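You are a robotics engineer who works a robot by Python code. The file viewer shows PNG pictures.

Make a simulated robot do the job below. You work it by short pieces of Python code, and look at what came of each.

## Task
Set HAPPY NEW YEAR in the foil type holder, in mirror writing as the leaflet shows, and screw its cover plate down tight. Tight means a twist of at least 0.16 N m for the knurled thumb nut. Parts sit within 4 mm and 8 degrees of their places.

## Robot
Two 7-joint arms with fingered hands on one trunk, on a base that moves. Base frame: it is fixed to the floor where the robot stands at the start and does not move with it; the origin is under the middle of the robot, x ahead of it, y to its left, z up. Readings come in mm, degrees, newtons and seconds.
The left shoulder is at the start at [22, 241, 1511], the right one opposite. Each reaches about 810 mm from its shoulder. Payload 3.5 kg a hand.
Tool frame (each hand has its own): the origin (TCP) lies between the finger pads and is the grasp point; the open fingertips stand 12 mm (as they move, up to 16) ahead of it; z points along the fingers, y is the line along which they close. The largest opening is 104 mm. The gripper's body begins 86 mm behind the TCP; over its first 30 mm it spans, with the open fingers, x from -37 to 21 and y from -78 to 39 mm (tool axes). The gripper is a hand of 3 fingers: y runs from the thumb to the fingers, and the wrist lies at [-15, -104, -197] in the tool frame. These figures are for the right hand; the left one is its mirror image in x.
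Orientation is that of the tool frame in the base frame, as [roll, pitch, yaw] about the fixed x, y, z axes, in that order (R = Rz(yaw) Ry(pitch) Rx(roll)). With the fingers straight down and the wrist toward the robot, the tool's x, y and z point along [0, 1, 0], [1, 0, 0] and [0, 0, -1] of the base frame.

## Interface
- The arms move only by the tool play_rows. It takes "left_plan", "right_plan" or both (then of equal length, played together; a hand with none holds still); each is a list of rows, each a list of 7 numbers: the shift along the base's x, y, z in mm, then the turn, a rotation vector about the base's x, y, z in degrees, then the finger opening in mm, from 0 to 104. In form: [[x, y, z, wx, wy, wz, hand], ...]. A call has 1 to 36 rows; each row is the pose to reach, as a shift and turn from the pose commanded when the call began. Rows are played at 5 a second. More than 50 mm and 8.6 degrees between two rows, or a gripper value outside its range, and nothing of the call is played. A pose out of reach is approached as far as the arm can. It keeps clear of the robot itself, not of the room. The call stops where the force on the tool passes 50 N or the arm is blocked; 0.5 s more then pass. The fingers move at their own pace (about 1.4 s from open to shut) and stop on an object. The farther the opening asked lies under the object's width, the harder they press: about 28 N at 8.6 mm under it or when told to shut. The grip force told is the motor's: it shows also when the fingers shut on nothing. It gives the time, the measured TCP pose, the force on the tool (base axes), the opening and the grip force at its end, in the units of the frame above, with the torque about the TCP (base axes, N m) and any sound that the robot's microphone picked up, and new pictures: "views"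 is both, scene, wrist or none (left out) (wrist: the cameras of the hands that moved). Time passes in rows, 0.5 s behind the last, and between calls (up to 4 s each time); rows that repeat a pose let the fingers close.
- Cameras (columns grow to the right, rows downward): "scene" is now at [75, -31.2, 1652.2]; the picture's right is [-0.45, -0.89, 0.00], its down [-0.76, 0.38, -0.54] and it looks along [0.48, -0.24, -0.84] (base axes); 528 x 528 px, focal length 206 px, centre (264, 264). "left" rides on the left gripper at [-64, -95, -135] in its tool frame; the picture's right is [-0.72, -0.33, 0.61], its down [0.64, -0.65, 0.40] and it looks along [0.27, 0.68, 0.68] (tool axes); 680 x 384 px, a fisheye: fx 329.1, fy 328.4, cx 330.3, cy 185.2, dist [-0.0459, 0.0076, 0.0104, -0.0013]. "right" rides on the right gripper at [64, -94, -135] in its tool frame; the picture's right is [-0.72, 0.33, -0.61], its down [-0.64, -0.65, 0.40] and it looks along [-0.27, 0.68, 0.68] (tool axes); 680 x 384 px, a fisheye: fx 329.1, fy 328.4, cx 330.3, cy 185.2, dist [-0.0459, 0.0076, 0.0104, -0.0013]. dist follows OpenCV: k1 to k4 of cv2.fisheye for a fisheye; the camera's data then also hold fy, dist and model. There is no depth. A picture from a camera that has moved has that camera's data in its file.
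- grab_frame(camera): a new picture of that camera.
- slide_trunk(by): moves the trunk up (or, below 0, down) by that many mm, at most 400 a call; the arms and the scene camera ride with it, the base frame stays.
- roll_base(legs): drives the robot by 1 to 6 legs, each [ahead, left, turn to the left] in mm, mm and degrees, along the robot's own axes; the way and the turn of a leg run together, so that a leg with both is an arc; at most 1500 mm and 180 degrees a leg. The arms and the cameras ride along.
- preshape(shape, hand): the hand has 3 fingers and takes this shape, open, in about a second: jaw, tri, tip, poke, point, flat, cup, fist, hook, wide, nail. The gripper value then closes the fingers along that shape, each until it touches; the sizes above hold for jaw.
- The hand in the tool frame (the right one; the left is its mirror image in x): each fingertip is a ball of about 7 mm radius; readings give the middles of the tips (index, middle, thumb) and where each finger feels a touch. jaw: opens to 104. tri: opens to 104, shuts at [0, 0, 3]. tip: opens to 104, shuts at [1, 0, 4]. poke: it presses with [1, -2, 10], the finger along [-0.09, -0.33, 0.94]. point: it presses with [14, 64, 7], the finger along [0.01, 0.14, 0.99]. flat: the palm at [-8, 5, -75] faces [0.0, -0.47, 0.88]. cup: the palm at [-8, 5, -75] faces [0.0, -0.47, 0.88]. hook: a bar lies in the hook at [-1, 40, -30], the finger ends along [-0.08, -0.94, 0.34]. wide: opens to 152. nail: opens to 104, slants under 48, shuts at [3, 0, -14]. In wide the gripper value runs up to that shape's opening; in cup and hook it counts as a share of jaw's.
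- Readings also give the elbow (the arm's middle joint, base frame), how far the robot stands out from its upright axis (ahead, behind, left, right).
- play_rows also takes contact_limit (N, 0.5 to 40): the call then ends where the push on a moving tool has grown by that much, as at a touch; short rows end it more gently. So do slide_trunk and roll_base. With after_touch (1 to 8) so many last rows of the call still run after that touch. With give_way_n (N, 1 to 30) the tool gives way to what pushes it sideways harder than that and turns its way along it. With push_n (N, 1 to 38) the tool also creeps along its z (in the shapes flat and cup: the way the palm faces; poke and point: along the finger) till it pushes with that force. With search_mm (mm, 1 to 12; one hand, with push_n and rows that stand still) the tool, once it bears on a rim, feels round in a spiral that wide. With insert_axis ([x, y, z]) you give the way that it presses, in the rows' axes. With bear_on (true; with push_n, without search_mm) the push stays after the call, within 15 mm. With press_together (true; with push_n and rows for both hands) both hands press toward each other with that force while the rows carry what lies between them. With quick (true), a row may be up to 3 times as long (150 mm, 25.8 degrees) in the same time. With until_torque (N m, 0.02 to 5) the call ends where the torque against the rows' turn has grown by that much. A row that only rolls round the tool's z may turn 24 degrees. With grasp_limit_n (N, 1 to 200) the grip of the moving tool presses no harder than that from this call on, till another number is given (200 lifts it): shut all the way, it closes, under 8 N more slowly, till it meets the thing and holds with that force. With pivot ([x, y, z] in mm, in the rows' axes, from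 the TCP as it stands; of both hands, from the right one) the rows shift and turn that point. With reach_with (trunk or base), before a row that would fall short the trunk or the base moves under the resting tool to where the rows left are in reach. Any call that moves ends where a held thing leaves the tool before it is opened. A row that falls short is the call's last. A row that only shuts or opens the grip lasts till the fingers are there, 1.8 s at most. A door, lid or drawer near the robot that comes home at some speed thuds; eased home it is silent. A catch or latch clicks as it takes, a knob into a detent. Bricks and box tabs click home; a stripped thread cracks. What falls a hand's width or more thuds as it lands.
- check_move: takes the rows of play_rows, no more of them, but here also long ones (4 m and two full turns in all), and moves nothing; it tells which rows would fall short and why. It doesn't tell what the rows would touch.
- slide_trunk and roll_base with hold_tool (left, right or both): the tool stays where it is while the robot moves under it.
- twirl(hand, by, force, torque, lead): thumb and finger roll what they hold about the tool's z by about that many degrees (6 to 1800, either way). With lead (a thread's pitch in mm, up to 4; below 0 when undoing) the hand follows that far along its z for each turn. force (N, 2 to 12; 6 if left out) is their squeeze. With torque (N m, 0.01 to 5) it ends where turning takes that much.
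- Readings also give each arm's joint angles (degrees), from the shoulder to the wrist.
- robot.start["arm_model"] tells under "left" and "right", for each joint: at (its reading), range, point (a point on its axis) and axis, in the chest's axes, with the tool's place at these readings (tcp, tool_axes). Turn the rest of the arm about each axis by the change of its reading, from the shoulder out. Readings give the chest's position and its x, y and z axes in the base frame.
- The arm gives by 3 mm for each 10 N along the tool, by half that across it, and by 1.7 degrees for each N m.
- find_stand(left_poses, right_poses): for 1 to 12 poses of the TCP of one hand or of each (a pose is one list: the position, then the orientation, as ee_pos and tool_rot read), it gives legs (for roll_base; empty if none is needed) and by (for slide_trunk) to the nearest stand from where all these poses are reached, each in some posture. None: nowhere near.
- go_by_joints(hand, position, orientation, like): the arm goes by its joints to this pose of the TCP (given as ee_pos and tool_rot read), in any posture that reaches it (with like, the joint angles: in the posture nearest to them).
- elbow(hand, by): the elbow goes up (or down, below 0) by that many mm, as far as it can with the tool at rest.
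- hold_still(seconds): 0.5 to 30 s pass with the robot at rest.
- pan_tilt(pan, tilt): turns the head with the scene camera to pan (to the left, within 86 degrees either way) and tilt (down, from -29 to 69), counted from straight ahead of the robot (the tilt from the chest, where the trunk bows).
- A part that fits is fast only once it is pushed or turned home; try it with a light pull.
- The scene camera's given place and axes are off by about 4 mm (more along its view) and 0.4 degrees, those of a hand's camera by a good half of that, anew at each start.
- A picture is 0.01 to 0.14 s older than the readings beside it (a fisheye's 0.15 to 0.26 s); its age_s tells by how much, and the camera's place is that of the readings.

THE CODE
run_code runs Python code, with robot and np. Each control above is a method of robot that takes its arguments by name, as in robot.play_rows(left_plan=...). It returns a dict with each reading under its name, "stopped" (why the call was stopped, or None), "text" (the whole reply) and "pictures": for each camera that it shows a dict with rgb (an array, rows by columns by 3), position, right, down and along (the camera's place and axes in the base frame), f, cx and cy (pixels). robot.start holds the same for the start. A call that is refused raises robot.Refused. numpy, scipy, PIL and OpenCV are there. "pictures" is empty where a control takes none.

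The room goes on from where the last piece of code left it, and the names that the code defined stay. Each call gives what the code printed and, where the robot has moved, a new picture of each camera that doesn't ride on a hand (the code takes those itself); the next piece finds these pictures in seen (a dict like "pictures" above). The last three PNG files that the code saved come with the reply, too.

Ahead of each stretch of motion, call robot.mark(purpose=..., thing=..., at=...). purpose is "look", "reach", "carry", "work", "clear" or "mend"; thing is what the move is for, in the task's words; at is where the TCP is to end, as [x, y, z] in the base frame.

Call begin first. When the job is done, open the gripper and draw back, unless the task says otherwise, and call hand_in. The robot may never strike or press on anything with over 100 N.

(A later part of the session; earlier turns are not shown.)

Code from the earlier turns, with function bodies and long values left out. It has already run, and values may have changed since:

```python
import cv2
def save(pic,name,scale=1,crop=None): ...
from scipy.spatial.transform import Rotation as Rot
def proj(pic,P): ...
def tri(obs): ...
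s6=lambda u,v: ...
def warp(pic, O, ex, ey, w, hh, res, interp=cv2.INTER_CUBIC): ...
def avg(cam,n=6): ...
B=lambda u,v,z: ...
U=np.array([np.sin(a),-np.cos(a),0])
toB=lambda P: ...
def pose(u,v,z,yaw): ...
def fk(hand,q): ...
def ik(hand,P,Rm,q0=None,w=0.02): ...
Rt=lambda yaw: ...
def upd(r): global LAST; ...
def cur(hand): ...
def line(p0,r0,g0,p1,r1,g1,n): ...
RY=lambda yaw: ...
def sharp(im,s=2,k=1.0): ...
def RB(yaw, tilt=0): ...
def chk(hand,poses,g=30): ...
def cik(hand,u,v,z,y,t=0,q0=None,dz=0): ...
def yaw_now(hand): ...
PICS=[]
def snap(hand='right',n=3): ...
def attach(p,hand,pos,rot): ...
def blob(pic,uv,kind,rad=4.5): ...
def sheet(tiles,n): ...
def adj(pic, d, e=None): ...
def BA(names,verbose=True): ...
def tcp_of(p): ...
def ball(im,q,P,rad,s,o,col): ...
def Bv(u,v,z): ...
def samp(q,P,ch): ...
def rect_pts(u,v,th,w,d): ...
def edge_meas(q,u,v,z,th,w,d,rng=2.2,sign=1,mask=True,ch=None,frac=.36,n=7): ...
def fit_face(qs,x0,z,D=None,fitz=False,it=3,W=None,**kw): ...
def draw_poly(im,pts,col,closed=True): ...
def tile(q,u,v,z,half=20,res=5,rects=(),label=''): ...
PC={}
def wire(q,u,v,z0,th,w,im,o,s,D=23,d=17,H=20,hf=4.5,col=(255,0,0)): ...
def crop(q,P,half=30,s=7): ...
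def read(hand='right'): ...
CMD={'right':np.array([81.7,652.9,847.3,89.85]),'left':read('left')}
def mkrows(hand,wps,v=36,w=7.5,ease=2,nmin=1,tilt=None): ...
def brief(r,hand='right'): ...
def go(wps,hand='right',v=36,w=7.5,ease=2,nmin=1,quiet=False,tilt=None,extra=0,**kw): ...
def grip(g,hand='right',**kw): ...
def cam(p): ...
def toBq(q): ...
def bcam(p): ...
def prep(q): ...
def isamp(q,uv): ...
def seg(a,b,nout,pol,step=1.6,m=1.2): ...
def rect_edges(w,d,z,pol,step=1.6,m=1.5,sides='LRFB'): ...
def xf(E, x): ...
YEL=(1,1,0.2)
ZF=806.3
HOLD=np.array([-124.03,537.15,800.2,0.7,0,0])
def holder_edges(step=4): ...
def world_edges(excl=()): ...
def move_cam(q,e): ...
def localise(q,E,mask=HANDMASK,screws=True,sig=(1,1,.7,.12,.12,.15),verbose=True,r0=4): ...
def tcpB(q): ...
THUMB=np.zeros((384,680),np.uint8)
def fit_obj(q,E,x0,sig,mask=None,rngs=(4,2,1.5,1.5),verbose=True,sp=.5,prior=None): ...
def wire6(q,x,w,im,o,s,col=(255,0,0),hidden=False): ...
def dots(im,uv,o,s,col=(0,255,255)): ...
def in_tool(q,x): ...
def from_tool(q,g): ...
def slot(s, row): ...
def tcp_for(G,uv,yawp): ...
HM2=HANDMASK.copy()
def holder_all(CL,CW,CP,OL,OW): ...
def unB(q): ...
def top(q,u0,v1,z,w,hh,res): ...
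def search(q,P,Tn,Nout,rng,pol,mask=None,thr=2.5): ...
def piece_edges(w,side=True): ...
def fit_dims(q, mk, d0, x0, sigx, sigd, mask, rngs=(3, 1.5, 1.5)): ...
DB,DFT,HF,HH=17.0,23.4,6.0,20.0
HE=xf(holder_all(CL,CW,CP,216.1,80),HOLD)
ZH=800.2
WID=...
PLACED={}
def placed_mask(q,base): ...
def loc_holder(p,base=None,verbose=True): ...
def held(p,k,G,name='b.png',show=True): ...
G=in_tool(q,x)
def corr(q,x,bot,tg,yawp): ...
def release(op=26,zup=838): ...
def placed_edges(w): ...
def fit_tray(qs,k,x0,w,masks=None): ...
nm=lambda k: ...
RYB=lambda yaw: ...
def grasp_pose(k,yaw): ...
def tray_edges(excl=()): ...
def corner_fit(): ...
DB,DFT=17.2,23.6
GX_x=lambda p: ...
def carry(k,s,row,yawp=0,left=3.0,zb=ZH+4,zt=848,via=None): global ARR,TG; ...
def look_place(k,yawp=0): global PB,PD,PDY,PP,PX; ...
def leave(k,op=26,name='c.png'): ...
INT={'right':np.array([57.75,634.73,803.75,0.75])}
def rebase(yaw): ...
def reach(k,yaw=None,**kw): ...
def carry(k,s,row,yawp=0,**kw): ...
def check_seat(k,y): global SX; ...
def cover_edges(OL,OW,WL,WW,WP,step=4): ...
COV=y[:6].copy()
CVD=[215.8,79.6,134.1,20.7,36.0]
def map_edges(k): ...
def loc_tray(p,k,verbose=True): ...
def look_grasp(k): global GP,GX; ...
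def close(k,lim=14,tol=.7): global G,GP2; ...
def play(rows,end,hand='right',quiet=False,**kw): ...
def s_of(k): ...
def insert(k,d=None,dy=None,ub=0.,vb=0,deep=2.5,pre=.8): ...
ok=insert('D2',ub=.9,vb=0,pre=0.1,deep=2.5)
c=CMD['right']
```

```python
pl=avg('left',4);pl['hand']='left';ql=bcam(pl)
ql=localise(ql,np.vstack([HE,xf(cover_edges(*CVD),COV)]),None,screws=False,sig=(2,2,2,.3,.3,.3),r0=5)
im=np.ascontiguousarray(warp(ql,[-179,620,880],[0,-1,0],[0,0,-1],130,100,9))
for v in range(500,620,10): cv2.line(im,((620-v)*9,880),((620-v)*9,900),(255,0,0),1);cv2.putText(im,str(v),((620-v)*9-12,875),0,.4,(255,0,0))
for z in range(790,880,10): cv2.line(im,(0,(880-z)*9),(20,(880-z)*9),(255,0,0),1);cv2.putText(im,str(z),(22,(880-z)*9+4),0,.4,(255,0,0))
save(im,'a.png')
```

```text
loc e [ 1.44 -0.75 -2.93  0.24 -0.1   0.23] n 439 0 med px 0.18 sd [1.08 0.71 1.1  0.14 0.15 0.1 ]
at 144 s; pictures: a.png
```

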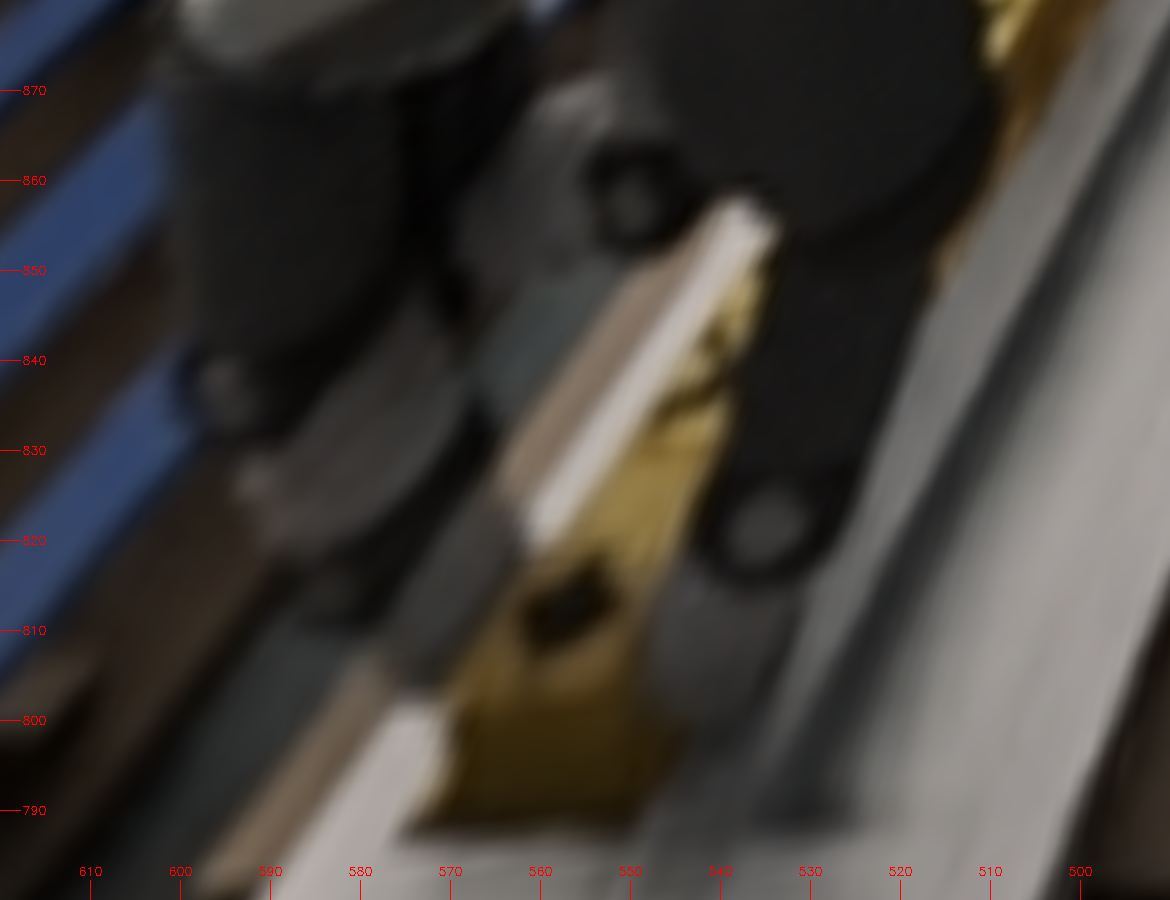

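```python
TILT={'right':np.zeros(3)}   # the hand's present lean, as a rotation vector in base axes
def lean_to(new,dyaw):
    old=Rot.from_euler('z',dyaw,degrees=True).apply(TILT['right']);TILT['right']=np.array(new,float);return np.array(new)-old
def reach(k,yaw=None,op=27,zt=838,via=None):
    yaw=PC[k][2] if yaw is None else yaw;rebase(yaw);g=grasp_pose(k,yaw);c=CMD['right']
    robot.mark(purpose='reach',thing=nm(k),at=B(*g[:3]).tolist())
    w=(via or [])+[(g[0],g[1],zt,yaw,op),(g[0],g[1],822,yaw,op,14),(g[0],g[1],g[2],yaw,op,9)]
    r=go(w,tilt=lean_to([0,0,0],yaw-c[3]));return look_grasp(k)
def carry(k,s,row,yawp=0,left=3.0,zb=ZH+3,zt=848,via=None,lean=0,**kw):
    global TG
    rebase(yawp);TG=slot(s,row);t=tcp_for(G,TG-[left,0,0],HOLD[3]+yawp);t[2]+=360*np.round((yawp-t[2])/360);z=zb+HH+G[0][2];c=CMD['right']
    t[1]+=1.2*np.cos(np.radians(yawp))*(row>0 or .5)
    robot.mark(purpose='carry',thing=nm(k),at=B(t[0]+left,t[1],813).tolist())
    w=[(c[0],c[1],c[2]+12,c[3],0,9),(c[0],c[1],zt,c[3],0,20)]+(via or [])+[(t[0],t[1],zt,t[2],0),(t[0],t[1],z,t[2],0,10)]
    r=go(w,tilt=lean_to(U*lean,t[2]-c[3]),**kw);return look_place(k,yawp)
p=leave('D2');print({k:round(s_of(k),1) for k in PLACED})
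GOFF=np.array([1.3,-0.4,-0.3]);PC['N'][1]-=.7;INT['right'][2]+=.5
p=reach('N',op=24.5)
```

```text
7 rows t 147.0 stop None | cmd [-179.04  554.83  838.      0.87] read [-177.25  555.43  838.1     0.6 ] rp [179.7, 0.0] F [ 0.  -0.1 -0.1] T [-0.01 -0.01  0.03] w 25.7 g 0.0
placed D2 [-181.19  554.51  813.8     2.77] off [0.75 0.07] tcp [-178.61  554.33  835.89    0.91   -0.11   -0.1 ]
{'D1': np.float64(8.2), 'S2': np.float64(19.7), 'H': np.float64(34.5), 'A1': np.float64(51.9), 'P1': np.float64(67.7), 'P2': np.float64(81.8), 'Y2': np.float64(97.5), 'S1': np.float64(110.4), 'D2': np.float64(122.6)}
   last true-int [-2.07 -1.49 -0.19  0.14]
14 rows t 150.1 stop None | cmd [134.02 643.02 806.    -1.45] read [134.82 642.35 807.6   -1.6 ] rp [179.7, -0.1] F [ 0.2 -0.1  0.8] T [-0.01  0.01  0.03] w 24.4 g 0.1
loc e [-2.99  1.64  0.37  0.01 -0.14  0.02] n 80 4 med px 0.21 sd [0.25 0.27 0.24 0.1  0.06 0.05]
fit [132.69 642.73 806.3   -2.27  -0.    -0.  ] n 78 / 99 med px 0.47 sd [0.09 0.1  0.01 0.84 0.01 0.01]
true tcp [132.32 643.23 807.34  -1.52   0.22  -0.03] piece in tool [-0.39 -0.49  1.04] dyaw -0.8 map [132.71 642.65  -1.45]
at 150 s; pictures: scene, c.png, a.png
```

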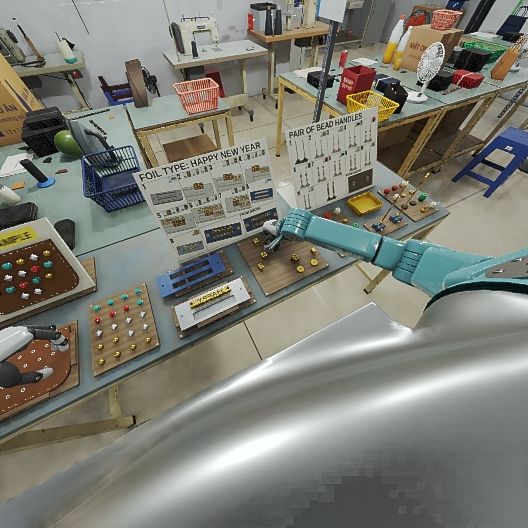

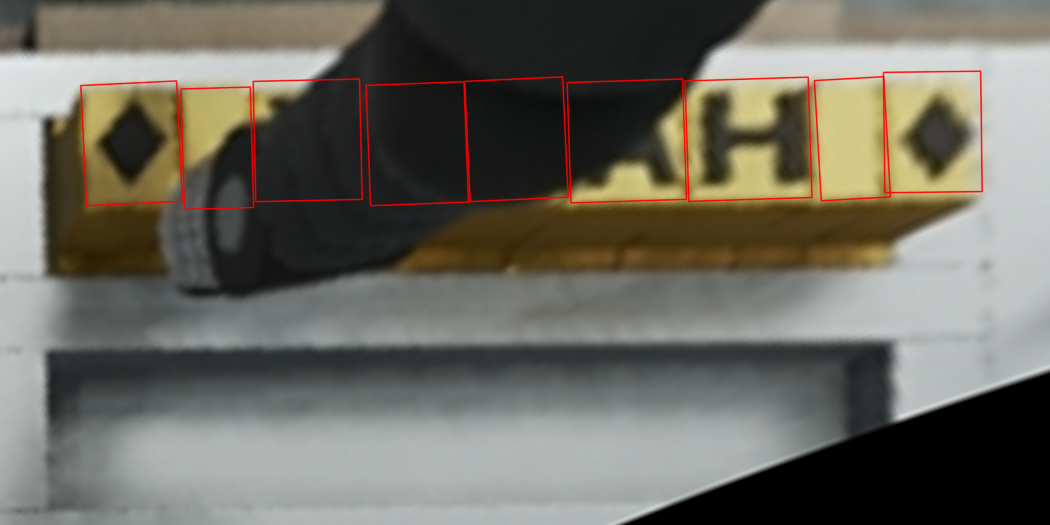

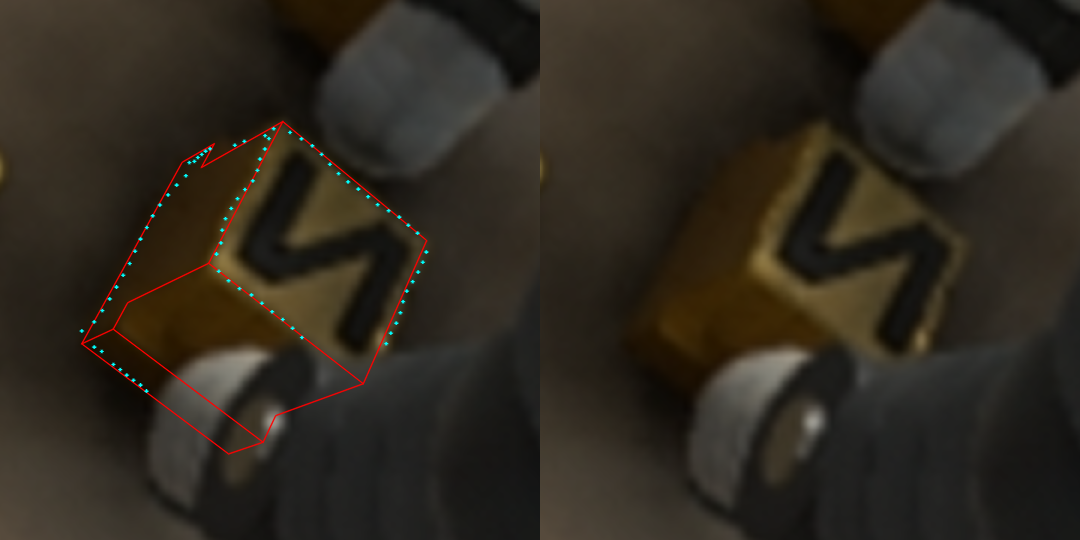

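```python
GOFF=np.array([1.3,-0.4,-0.1])
r=close('N');p=carry('N',9.9,-1,left=1.5,lean=3,zb=ZH+4)
```

```text
3 rows t 151.8 stop None | cmd [134.   643.1  806.2   -1.52] read [136.78 641.35 806.4   -1.6 ] rp [179.7, -0.1] F [ 0.9 -1.5 -1.7] T [-0.04  0.01  0.01] w 15.8 g 13.9 right_touch: [[2.6, 8.4, 3.6], -, [-0.3, -9.2, 3.2]]
held [ 2.17  1.36 -1.51] yaw in tool 4.8 tilt [-1.21 -0.81] tcp [134.79 642.76 804.78  -1.54   0.21  -0.01] tips [2.3, 13.8, 4.1] [0.3, -15.2, 2.7]
   last true-int [-2.82  0.51  0.73  0.01]
15 rows t 155.3 stop None | cmd [-67.34 519.09 822.69   0.3 ] read [-65.02 519.6  823.5   -0.01] rp [177.0, -0.1] F [-0.3  0.3 -1.1] T [ 0.   -0.01  0.  ] w 15.0 g 14.3 right_touch: [[1.3, 8.1, 4.5], -, [2.1, -8.7, 3.1]]
loc e [-0.33  3.17  0.21 -0.21 -0.09  0.3 ] n 131 0 med px 0.13 sd [0.67 0.41 0.7  0.19 0.15 0.11]
fit [-70.29 519.43 825.61  -3.65   1.39  -0.82] n 82 / 99 med px 0.31 sd [0.11 0.18 0.19 0.52 0.56 0.36]
true tcp [-67.36 518.54 823.94   0.27   2.9   -0.11] true-cmd [-0.02 -0.54  1.25 -0.03] in tool [ 2.92  0.98 -1.63] | bottom [-69.99 519.86 807.12] corr [2.07 0.18] 4.35
at 155 s; pictures: scene, b.png
```

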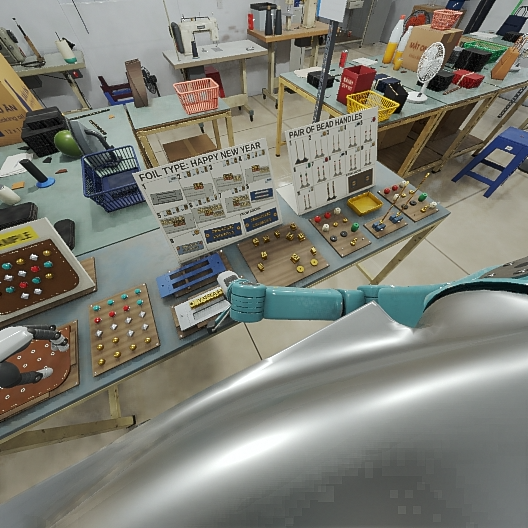

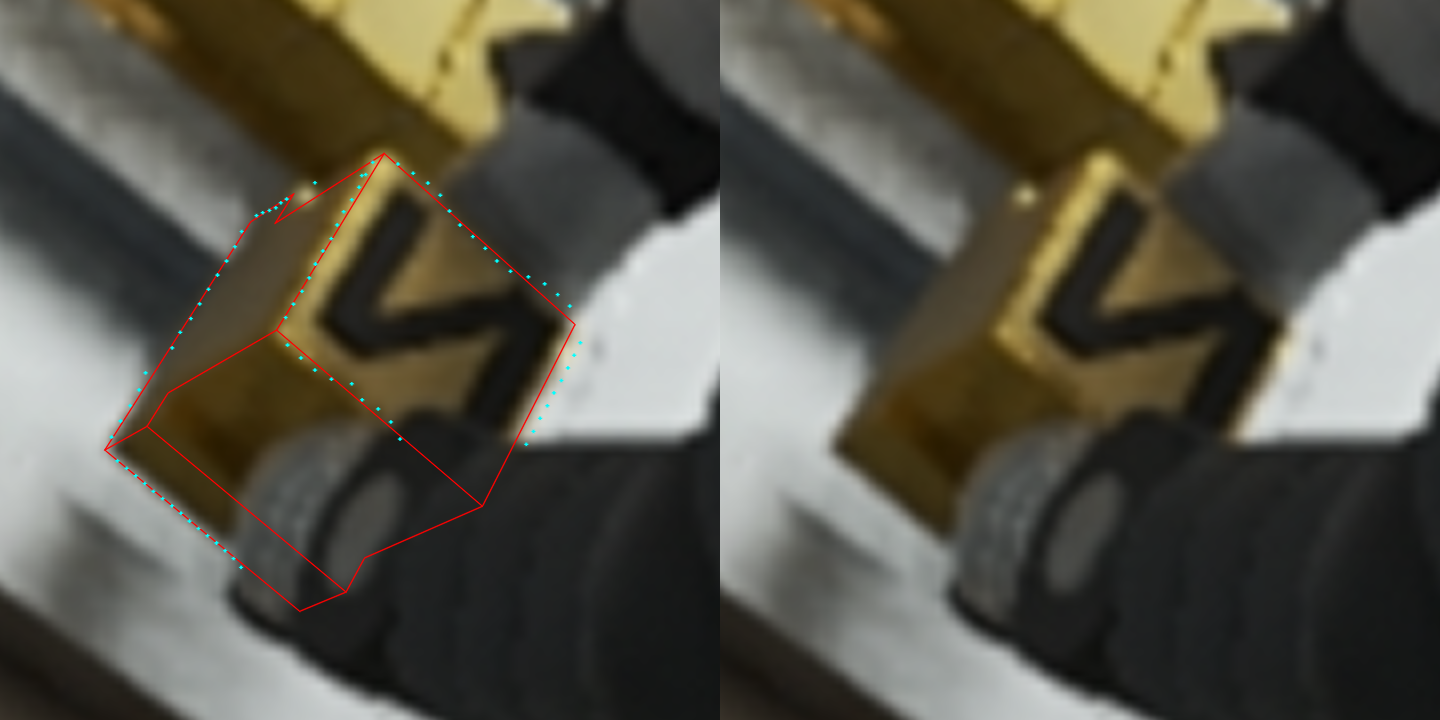

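```python
ok=insert('N',dy=4.0,ub=0,vb=0,pre=.8,deep=2);print(ok)
```

```text
stop [-63.34 519.23 813.5    4.09] F [-1.51 -0.54  0.6 ] [[0.0, 9.1, 4.1], None, [-0.7, -8.9, 3.2]]
true tcp [-66.18 519.22 812.23   4.38   2.8    0.05] face [-69.17 519.9  813.89   0.46] off target [-0.87  0.48] above floor -0.3
True
at 158 s; pictures: scene, b.png
```

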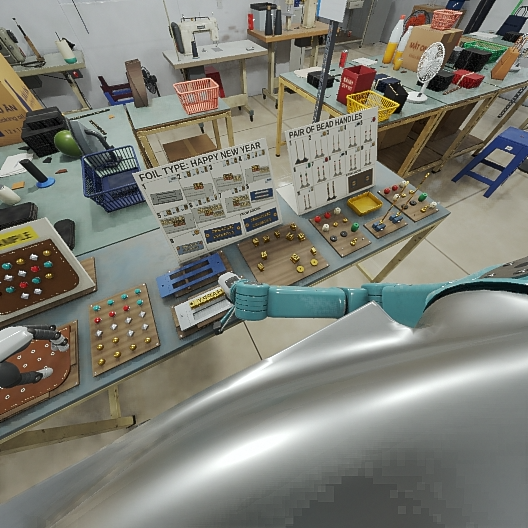

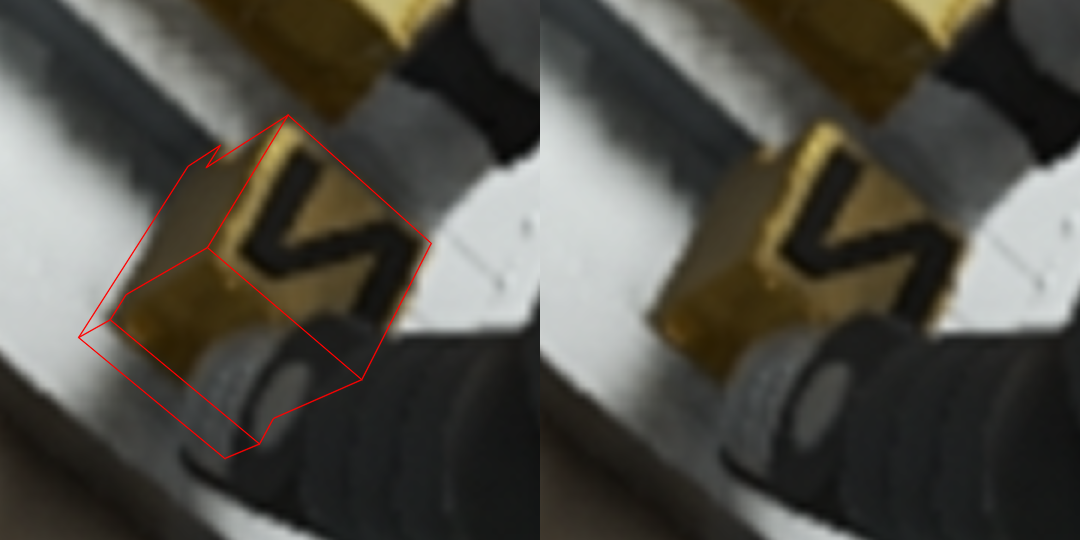

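```python
def release(op=26,zup=838):
    c=CMD['right'];robot.mark(purpose='clear',thing='type in the holder',at=B(c[0],c[1],zup).tolist())
    dv=-1.2 if op<24 else 0;dz=1.0 if op<24 else 0;R=lambda a,z:[*map(float,B(0,dv*a,z)),0,0,0,op]
    rows=[R(.5,dz*.5),R(1,dz),R(1,dz)]+[R(1,d) for d in np.array([.14,.45,.82,1])*(zup-c[2])]
    return play(rows,[c[0],c[1]+dv,zup,c[3],op])
p=leave('N',op=21.5);print({k:round(s_of(k),1) for k in PLACED});save(p,'r.png',2)
```

```text
7 rows t 160.4 stop None | cmd [-66.18 518.02 838.     4.38] read [-64.64 516.93 838.3    4.11] rp [177.0, 0.1] F [-0.7  0.1 -0.6] T [ 0.01  0.02 -0.02] w 21.9 g 0.2
placed N [-68.45 518.48 813.8    1.77] off [-0.44 -1.36] tcp [-66.56 517.51 837.18   4.42   2.88   0.16]
{'D1': np.float64(8.2), 'S2': np.float64(19.7), 'H': np.float64(34.5), 'A1': np.float64(51.9), 'P1': np.float64(67.7), 'P2': np.float64(81.8), 'Y2': np.float64(97.5), 'S1': np.float64(110.4), 'D2': np.float64(122.6), 'N': np.float64(10.4)}
at 160 s; pictures: scene, c.png, r.png
```

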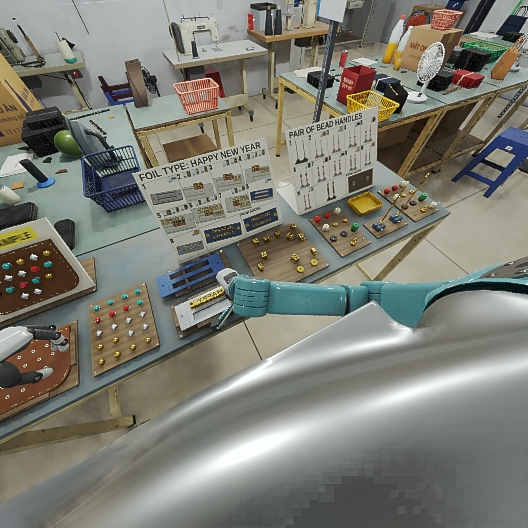

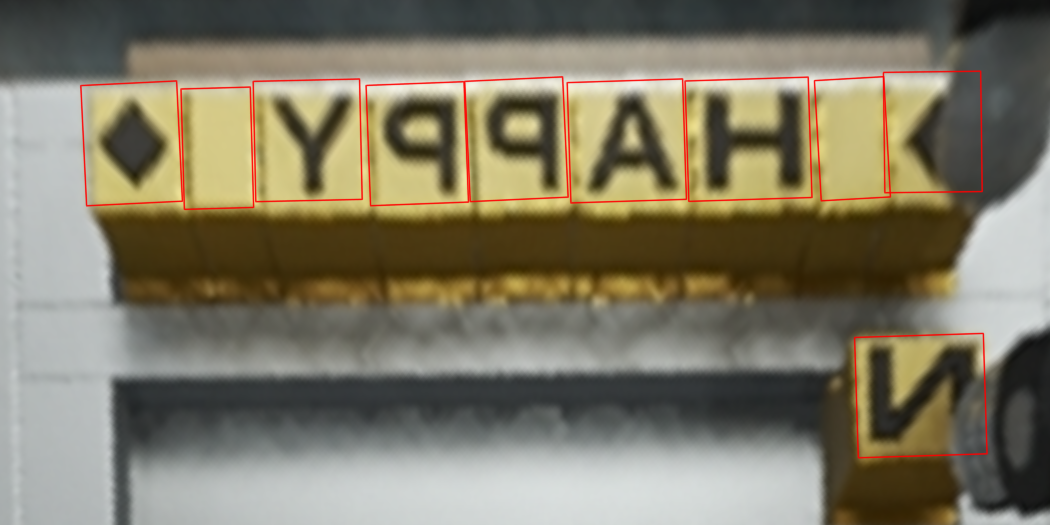

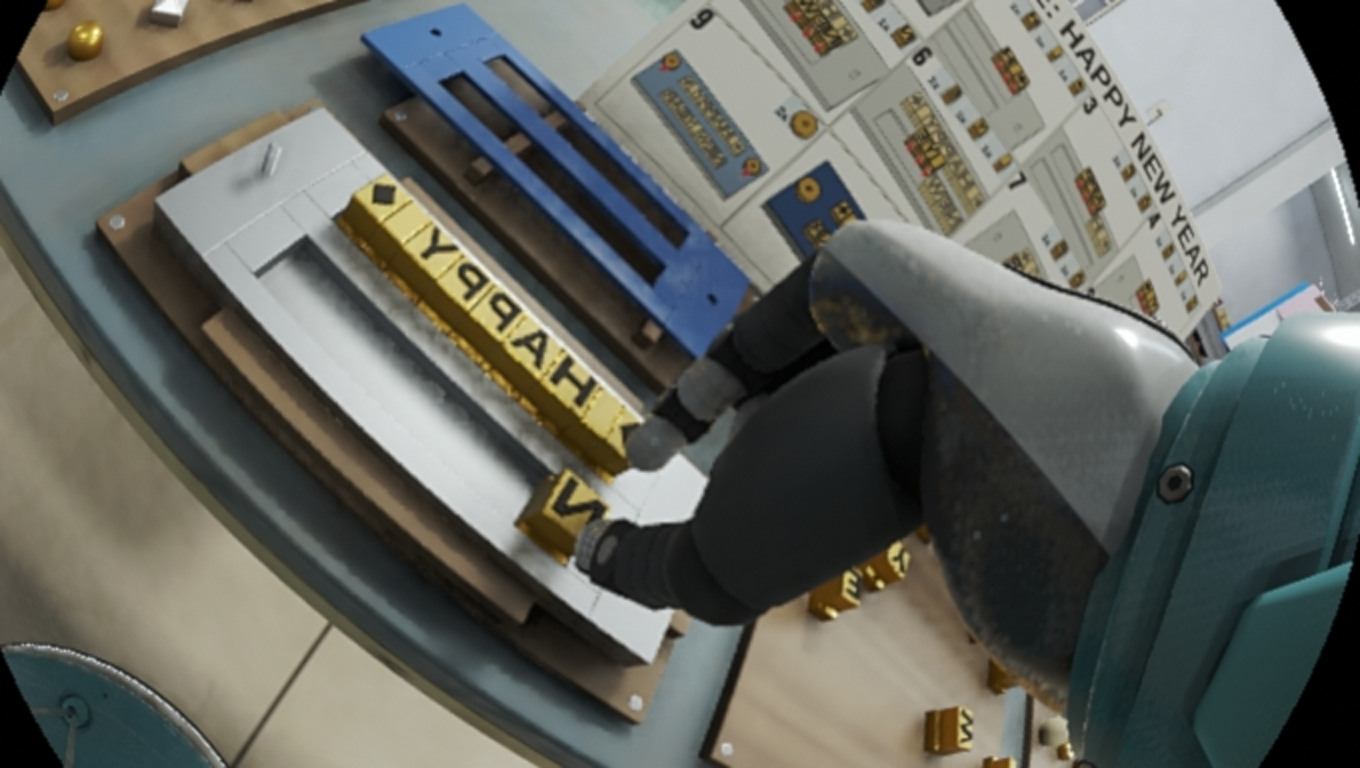

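```python
ZPL=812.5
def leave(k,op=21.5,name='c.png'):
    PLACED[k]=np.r_[TG[0],TG[1],ZPL,HOLD[3],0,0]
    r=release(op);p=snap();q=loc_holder(p,verbose=False);t=tcpB(q)[0];t[3]+=360*np.round((CMD['right'][3]-t[3])/360);CMD['right']=t[:4].copy()
    flip=180*round(t[3]/180)
    x,uv=fit_obj(q,rect_edges(WID[k],DB-.2,0,YEL,1.2,1.2,'LFB'),[TG[0],TG[1],ZPL,HOLD[3]+flip,0,0],[1.5,1.5,.01,2,.01,.01],THUMB,rngs=(3,1.5,1.5),verbose=False)
    print('placed',k,x[:4],'off',x[:2]-TG[:2],'tcp',t);PLACED[k]=x
    im=top(q,-200,570,ZPL,150,68,7);y=x
    c,ex,ey=rect_pts(y[0],y[1],y[3],0,0);pp=np.array([c+sx*WID[k]/2*ex+sy*DB/2*ey for sx,sy in((1,1),(1,-1),(-1,-1),(-1,1))]);draw_poly(im,np.c_[(pp[:,0]+200)*7-.5,(570-pp[:,1])*7-.5],(255,0,0))
    save(im,name);print({k:round(s_of(k),1) for k in PLACED if PLACED[k][1]<537});return p
PLACED['N'][:3]=[-67.9,519.3,ZPL]
p=reach('E1')
```

```text
last true-int [-3.2   0.04  0.21  0.22]
10 rows t 162.8 stop None | cmd [ 90.59 570.75 806.2    0.95] read [ 92.46 569.56 807.8    1.  ] rp [179.5, -0.4] F [-0.3  0.5  0.6] T [ 0.04  0.01 -0.01] w 24.7 g 0.0
loc e [-1.26  2.12  1.32 -0.48  0.06  0.23] n 131 6 med px 0.20 sd [0.2  0.21 0.25 0.09 0.05 0.03]
fit [ 90.34 570.93 806.3    7.13   0.    -0.  ] n 11 / 82 med px 0.37 sd [0.34 0.93 0.01 2.84 0.01 0.01]
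true tcp [ 90.13 570.79 806.7    1.21   0.12   0.47] piece in tool [-0.21  0.14  0.4 ] dyaw 5.9 map [ 89.3  570.33   0.95]
at 163 s; pictures: scene, a.png
```

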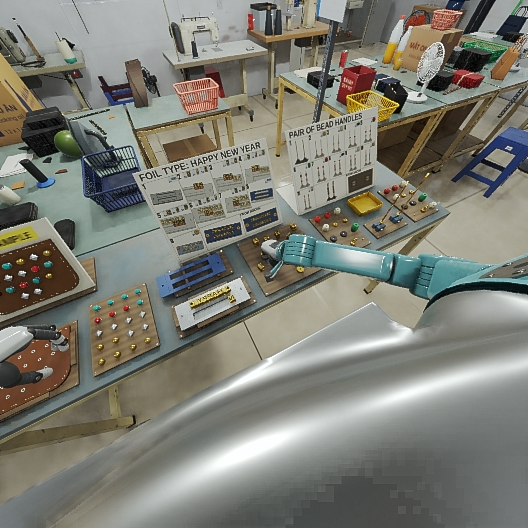

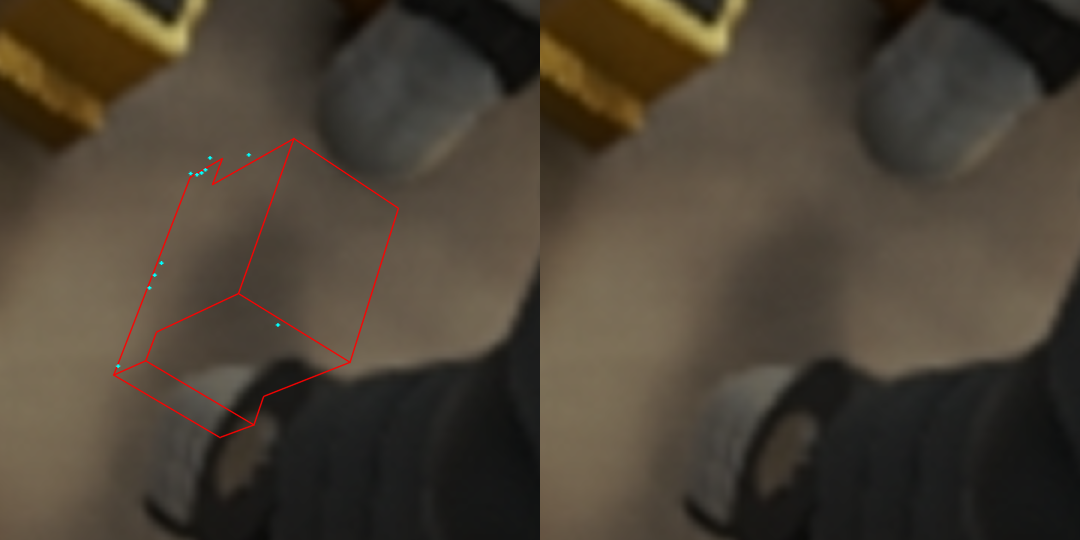

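```python
save(p,'r.png',2);RE=p
tl=[]
for i,pp in enumerate(PICS):
    if 'q' in pp:
        q=pp['q'];c=proj(q,np.array([80,580,ZF]));d=np.array([80,580,ZF])-q['position']
        if d@q['along']>0 and 0<c[0]<680 and 0<c[1]<384:
            im=top(q,40,630,ZF,100,100,2);cv2.circle(im,(int((89.3-40)*2),int((630-570.3)*2)),3,(255,0,0),-1);t=tcpB(q)[0];cv2.putText(im,'%d: %d %d %d'%(i,t[0],t[1],t[3]),(2,12),0,.45,(0,255,0));tl.append(im)
save(sheet(tl,8),'a.png');print(len(tl))
```

```text
54
at 163 s; pictures: r.png, a.png
```

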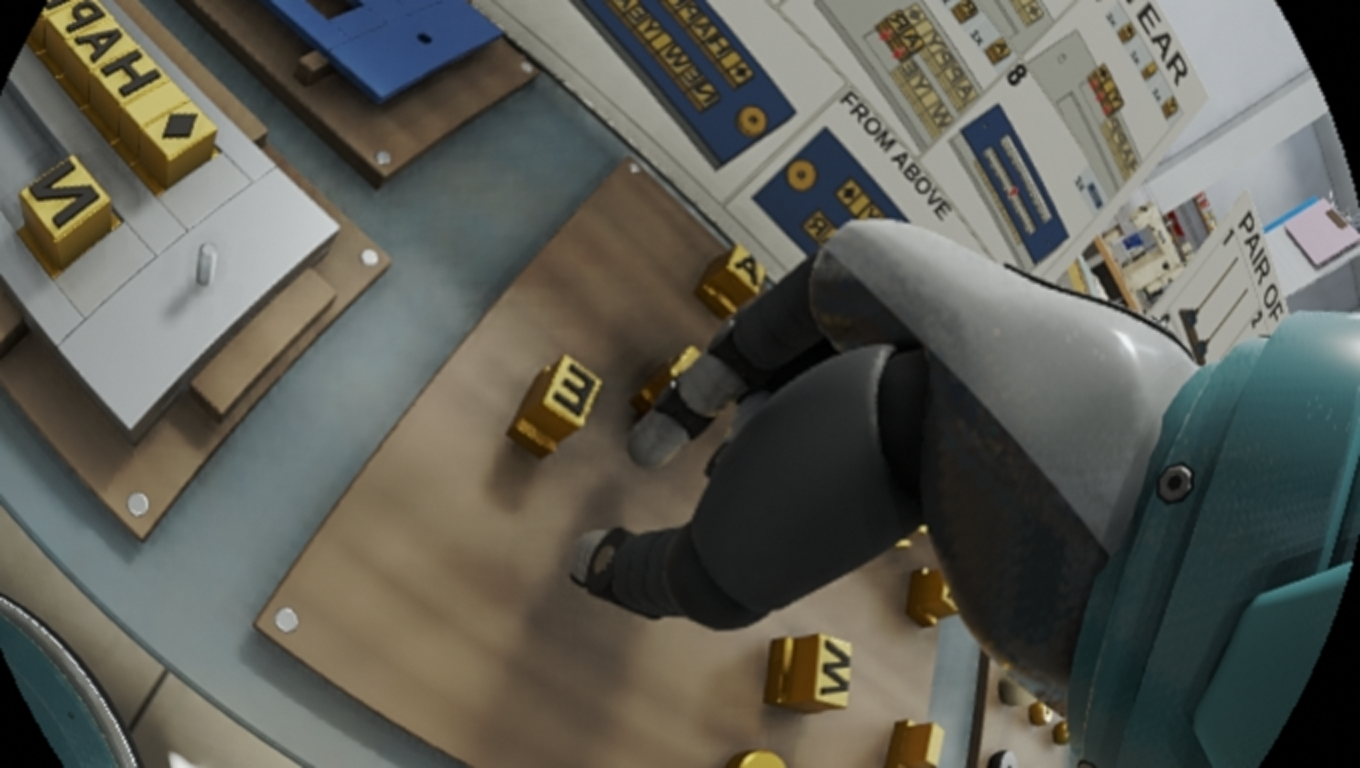

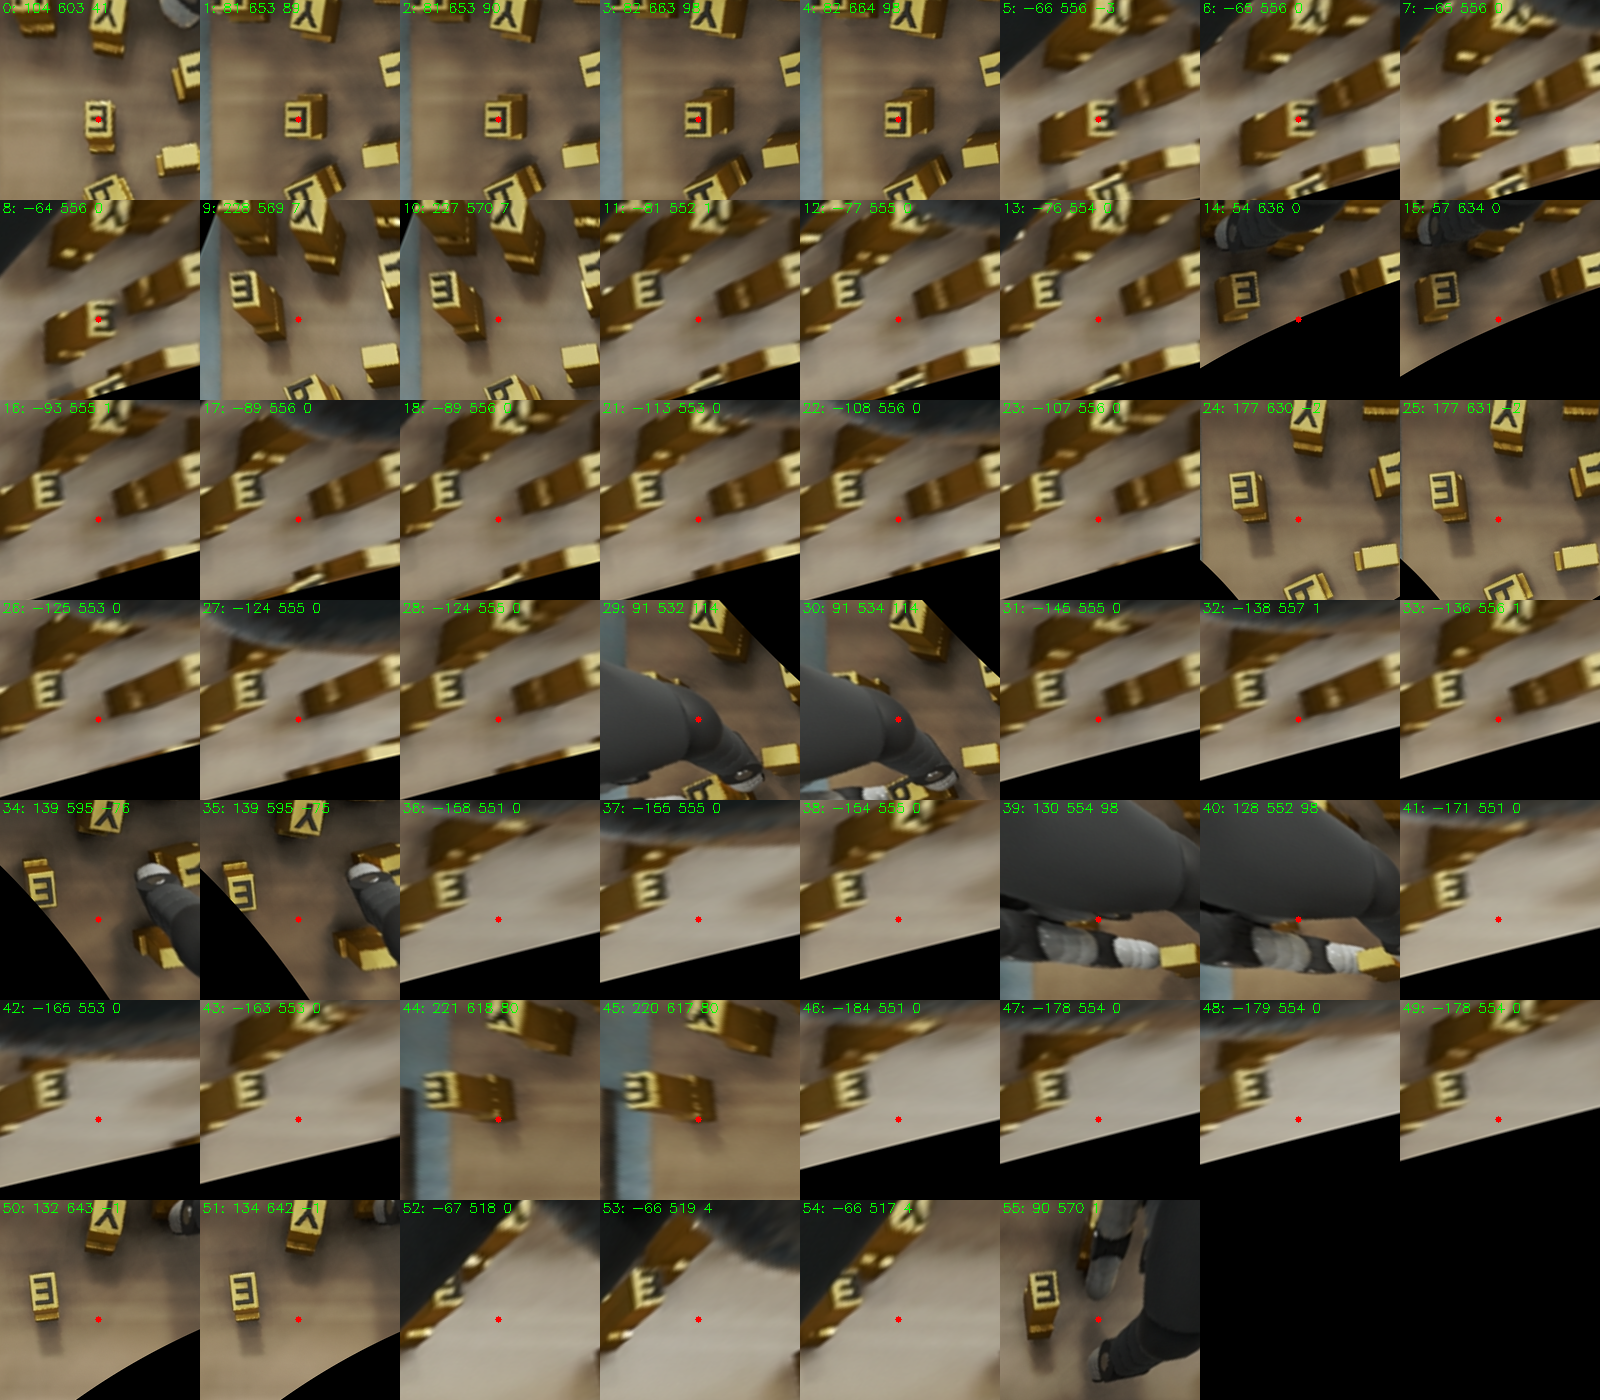

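```python
PC['E1']=fit_tray([PICS[i]['q'] for i in(24,50,51,55)],'E1',(61.8,585.3,4),12.6,HM2)
def recheck(ks,n=14):
    tl=[]
    for k in ks:
        x=PC[k];P=np.array([x[0],x[1],ZF]);got=0
        for i in range(len(PICS)-1,-1,-1):
            if 'q' not in PICS[i]: continue
            q=PICS[i]['q'];c=proj(q,P)
            if (P-q['position'])@q['along']>0 and 12<c[0]<668 and 10<c[1]<374 and not HM2[int(c[1]),int(c[0])]:
                im=top(q,x[0]-20,x[1]+20,ZF,40,40,4);cc,ex,ey=rect_pts(x[0],x[1],x[2],0,0);pp=np.array([cc+sx*WID.get(k,16)/2*ex+sy*DB/2*ey for sx,sy in((1,1),(1,-1),(-1,-1),(-1,1))]);draw_poly(im,np.c_[(pp[:,0]-x[0]+20)*4-.5,(x[1]+20-pp[:,1])*4-.5],(255,0,0));cv2.putText(im,'%s %d/%d'%(k,i,len(PICS)-1),(2,12),0,.45,(0,255,0));tl.append(im);got+=1
                if got==1: break
    save(sheet(tl,min(8,len(tl))),'d.png')
recheck(['E1','W','S3','Y1','E2','A2','R'])
GOFF=np.array([1.3,-0.4,-0.1]);g=grasp_pose('E1',PC['E1'][2]);c=CMD['right']
robot.mark(purpose='mend',thing='letter E',at=B(*g[:3]).tolist())
r=go([(c[0],c[1],824,c[3],27,9),(g[0],g[1],824,g[3],27,16),(g[0],g[1],g[2],g[3],27,9)],ease=1.5);p=look_grasp('E1')
```

```text
E1 [ 62.06 584.57 806.3    6.65  -0.    -0.    12.39  17.5 ] 0.31
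8 rows t 164.7 stop None | cmd [ 63.31 585.12 806.2    6.65] read [ 65.18 586.12 806.3    6.2 ] rp [180.0, -0.4] F [ 0.2 -0.7 -0.5] T [-0.01 -0.02  0.  ] w 24.7 g 0.0
loc e [-1.45  1.01  0.34 -0.36  0.07  0.17] n 186 6 med px 0.17 sd [0.15 0.19 0.23 0.08 0.04 0.03]
fit [ 62.45 585.2  806.3    8.63  -0.     0.  ] n 72 / 82 med px 0.41 sd [0.08 0.1  0.01 0.68 0.01 0.01]
true tcp [ 62.58 584.61 805.68   6.49  -0.23   0.48] piece in tool [ 0.06  0.6  -0.62] dyaw 2.1 map [ 62.06 584.57   6.65]
at 165 s; pictures: scene, d.png, a.png
```

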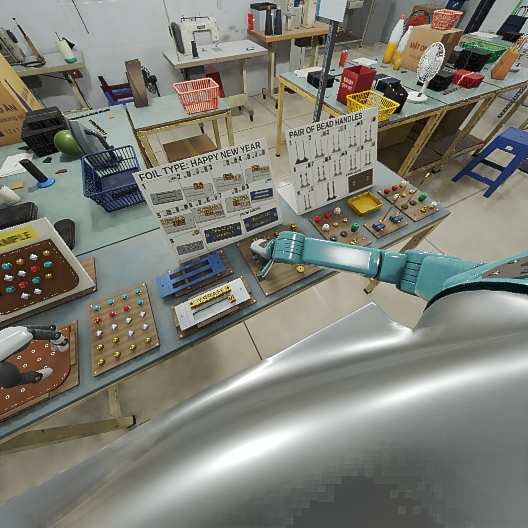

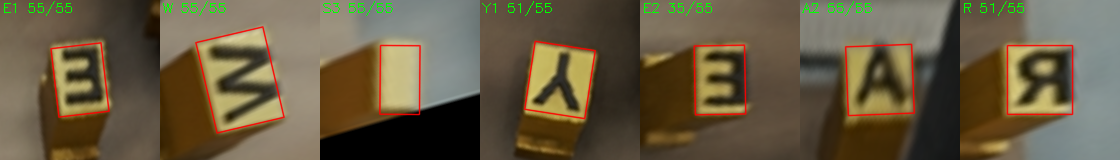

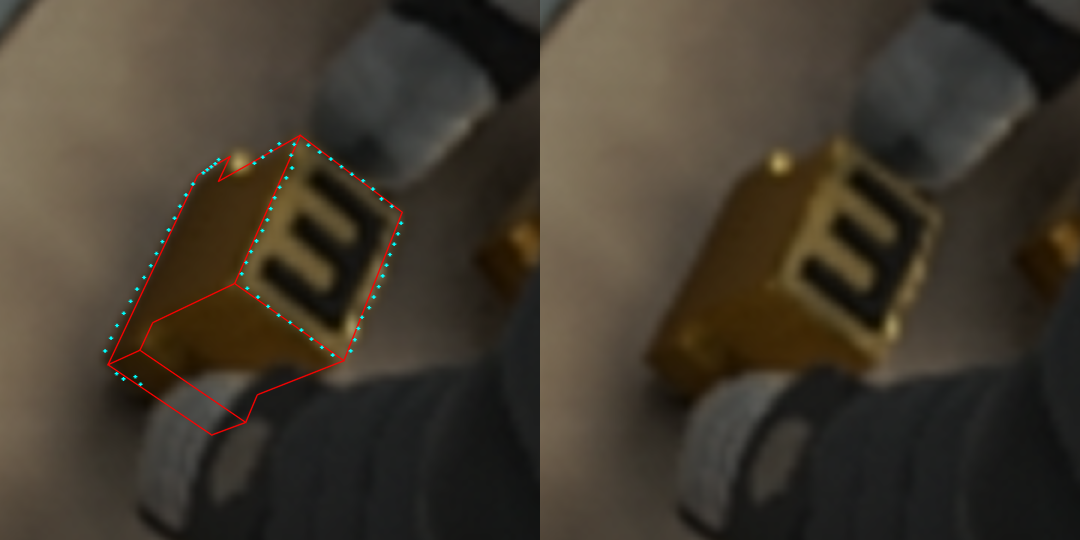

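```python
r=close('E1');p=carry('E1',25.7,-1,left=2.5,lean=3,zb=ZH+4)
```

```text
3 rows t 166.3 stop None | cmd [ 63.7  585.75 805.68   6.49] read [ 66.97 585.26 806.6    6.2 ] rp [179.9, -0.5] F [-0.6 -0.1 -0.3] T [0.01 0.01 0.02] w 14.9 g 14.0 right_touch: [[-0.5, 8.5, 4.1], -, [0.2, -9.7, 1.7]]
held [ 2.67  1.2  -1.18] yaw in tool 1.9 tilt [-1.5  -0.44] tcp [ 64.65 585.94 805.1    6.42  -0.03   0.42] tips [-0.1, 13.1, 4.3] [-0.2, -14.0, 1.9]
   last true-int [-2.14  0.3   0.21  0.13]
12 rows t 169.3 stop None | cmd [-83.64 519.05 823.02   0.3 ] read [-81.87 518.   823.7    0.09] rp [177.2, -0.2] F [ 0.1 -0.4 -0.6] T [-0.01 -0.01 -0.03] w 13.5 g 13.4 right_touch: [[-0.1, 9.3, 3.5], -, [0.3, -9.4, 2.7]]
loc e [ 0.72  0.56  0.1  -0.35 -0.14  0.29] n 119 0 med px 0.13 sd [0.71 0.42 0.72 0.2  0.17 0.11]
fit [-86.76 518.9  825.1    1.23   0.75  -0.73] n 70 / 82 med px 0.44 sd [0.13 0.2  0.17 0.58 0.72 0.45]
true tcp [-83.9  518.39 823.81   0.4    2.56   0.1 ] true-cmd [-0.27 -0.67  0.78  0.1 ] in tool [ 2.85  0.59 -1.27] | bottom [-86.53 519.15 806.6 ] corr [2.71 0.47] -0.53
at 169 s; pictures: scene, b.png
```

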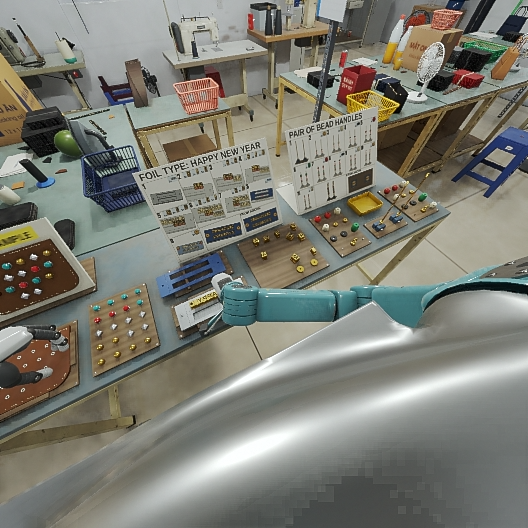

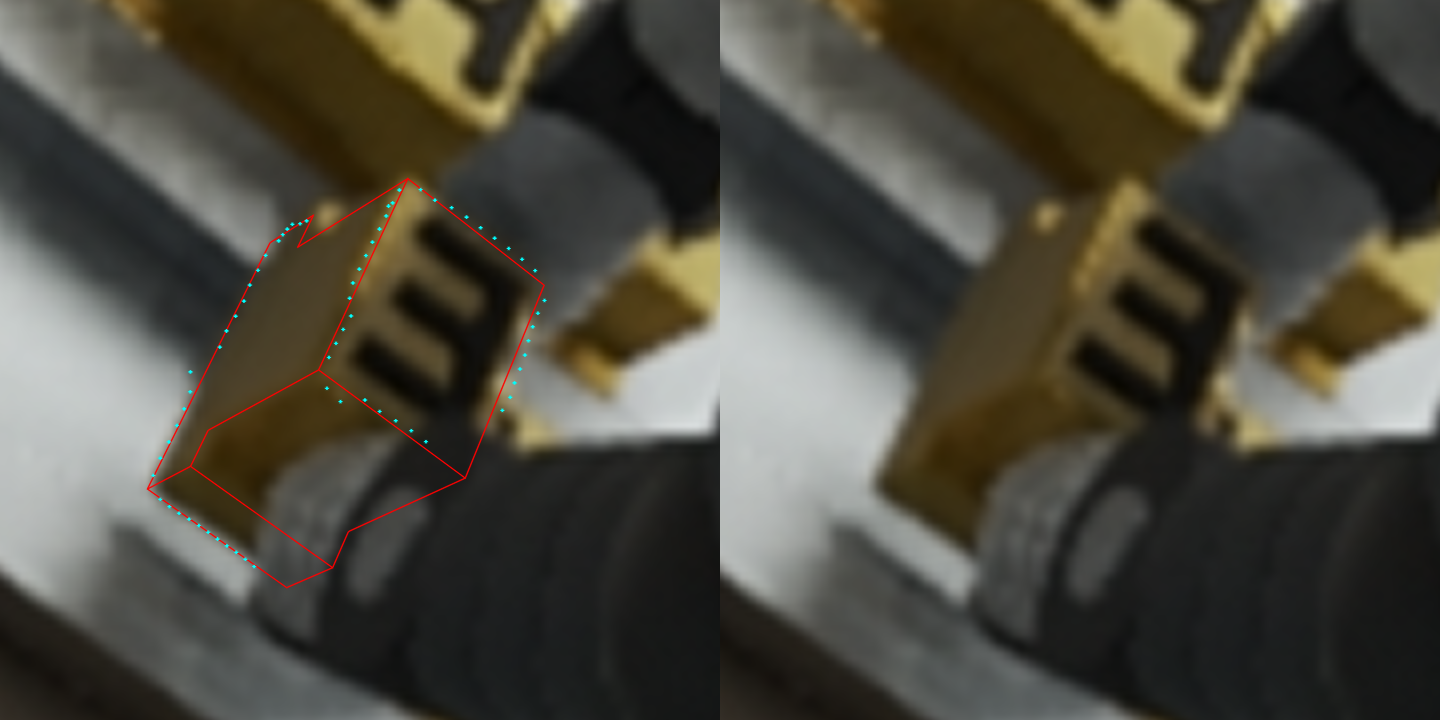

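```python
ok=insert('E1',ub=.3,vb=0,pre=.9,deep=2.3);print(ok)
if ok:
    p=leave('E1');recheck(['W','S3','Y1','E2','A2','R'])
```

```text
stop [-79.55 518.68 812.5   -0.4 ] F [0.66 0.5  0.6 ] [[0.2, 9.5, 4.3], None, [1.4, -9.6, 4.3]]
true tcp [-80.75 519.2  812.27   0.05   2.94  -0.01] face [-83.6  519.73 813.56   0.87] off target [0.47 0.45] above floor -0.6
True
7 rows t 174.3 stop None | cmd [-80.75 518.   838.     0.05] read [-79.12 517.44 838.2   -0.3 ] rp [176.8, 0.0] F [ 0.  -1.5  0.7] T [0.02 0.01 0.03] w 20.7 g 0.1
placed E1 [-83.9  519.27 812.5    2.14] off [-0.08 -0.37] tcp [-80.3  517.42 838.32   0.01   3.11   0.02]
{'N': np.float64(9.8), 'E1': np.float64(25.8)}
at 174 s; pictures: scene, b.png, c.png, d.png
```

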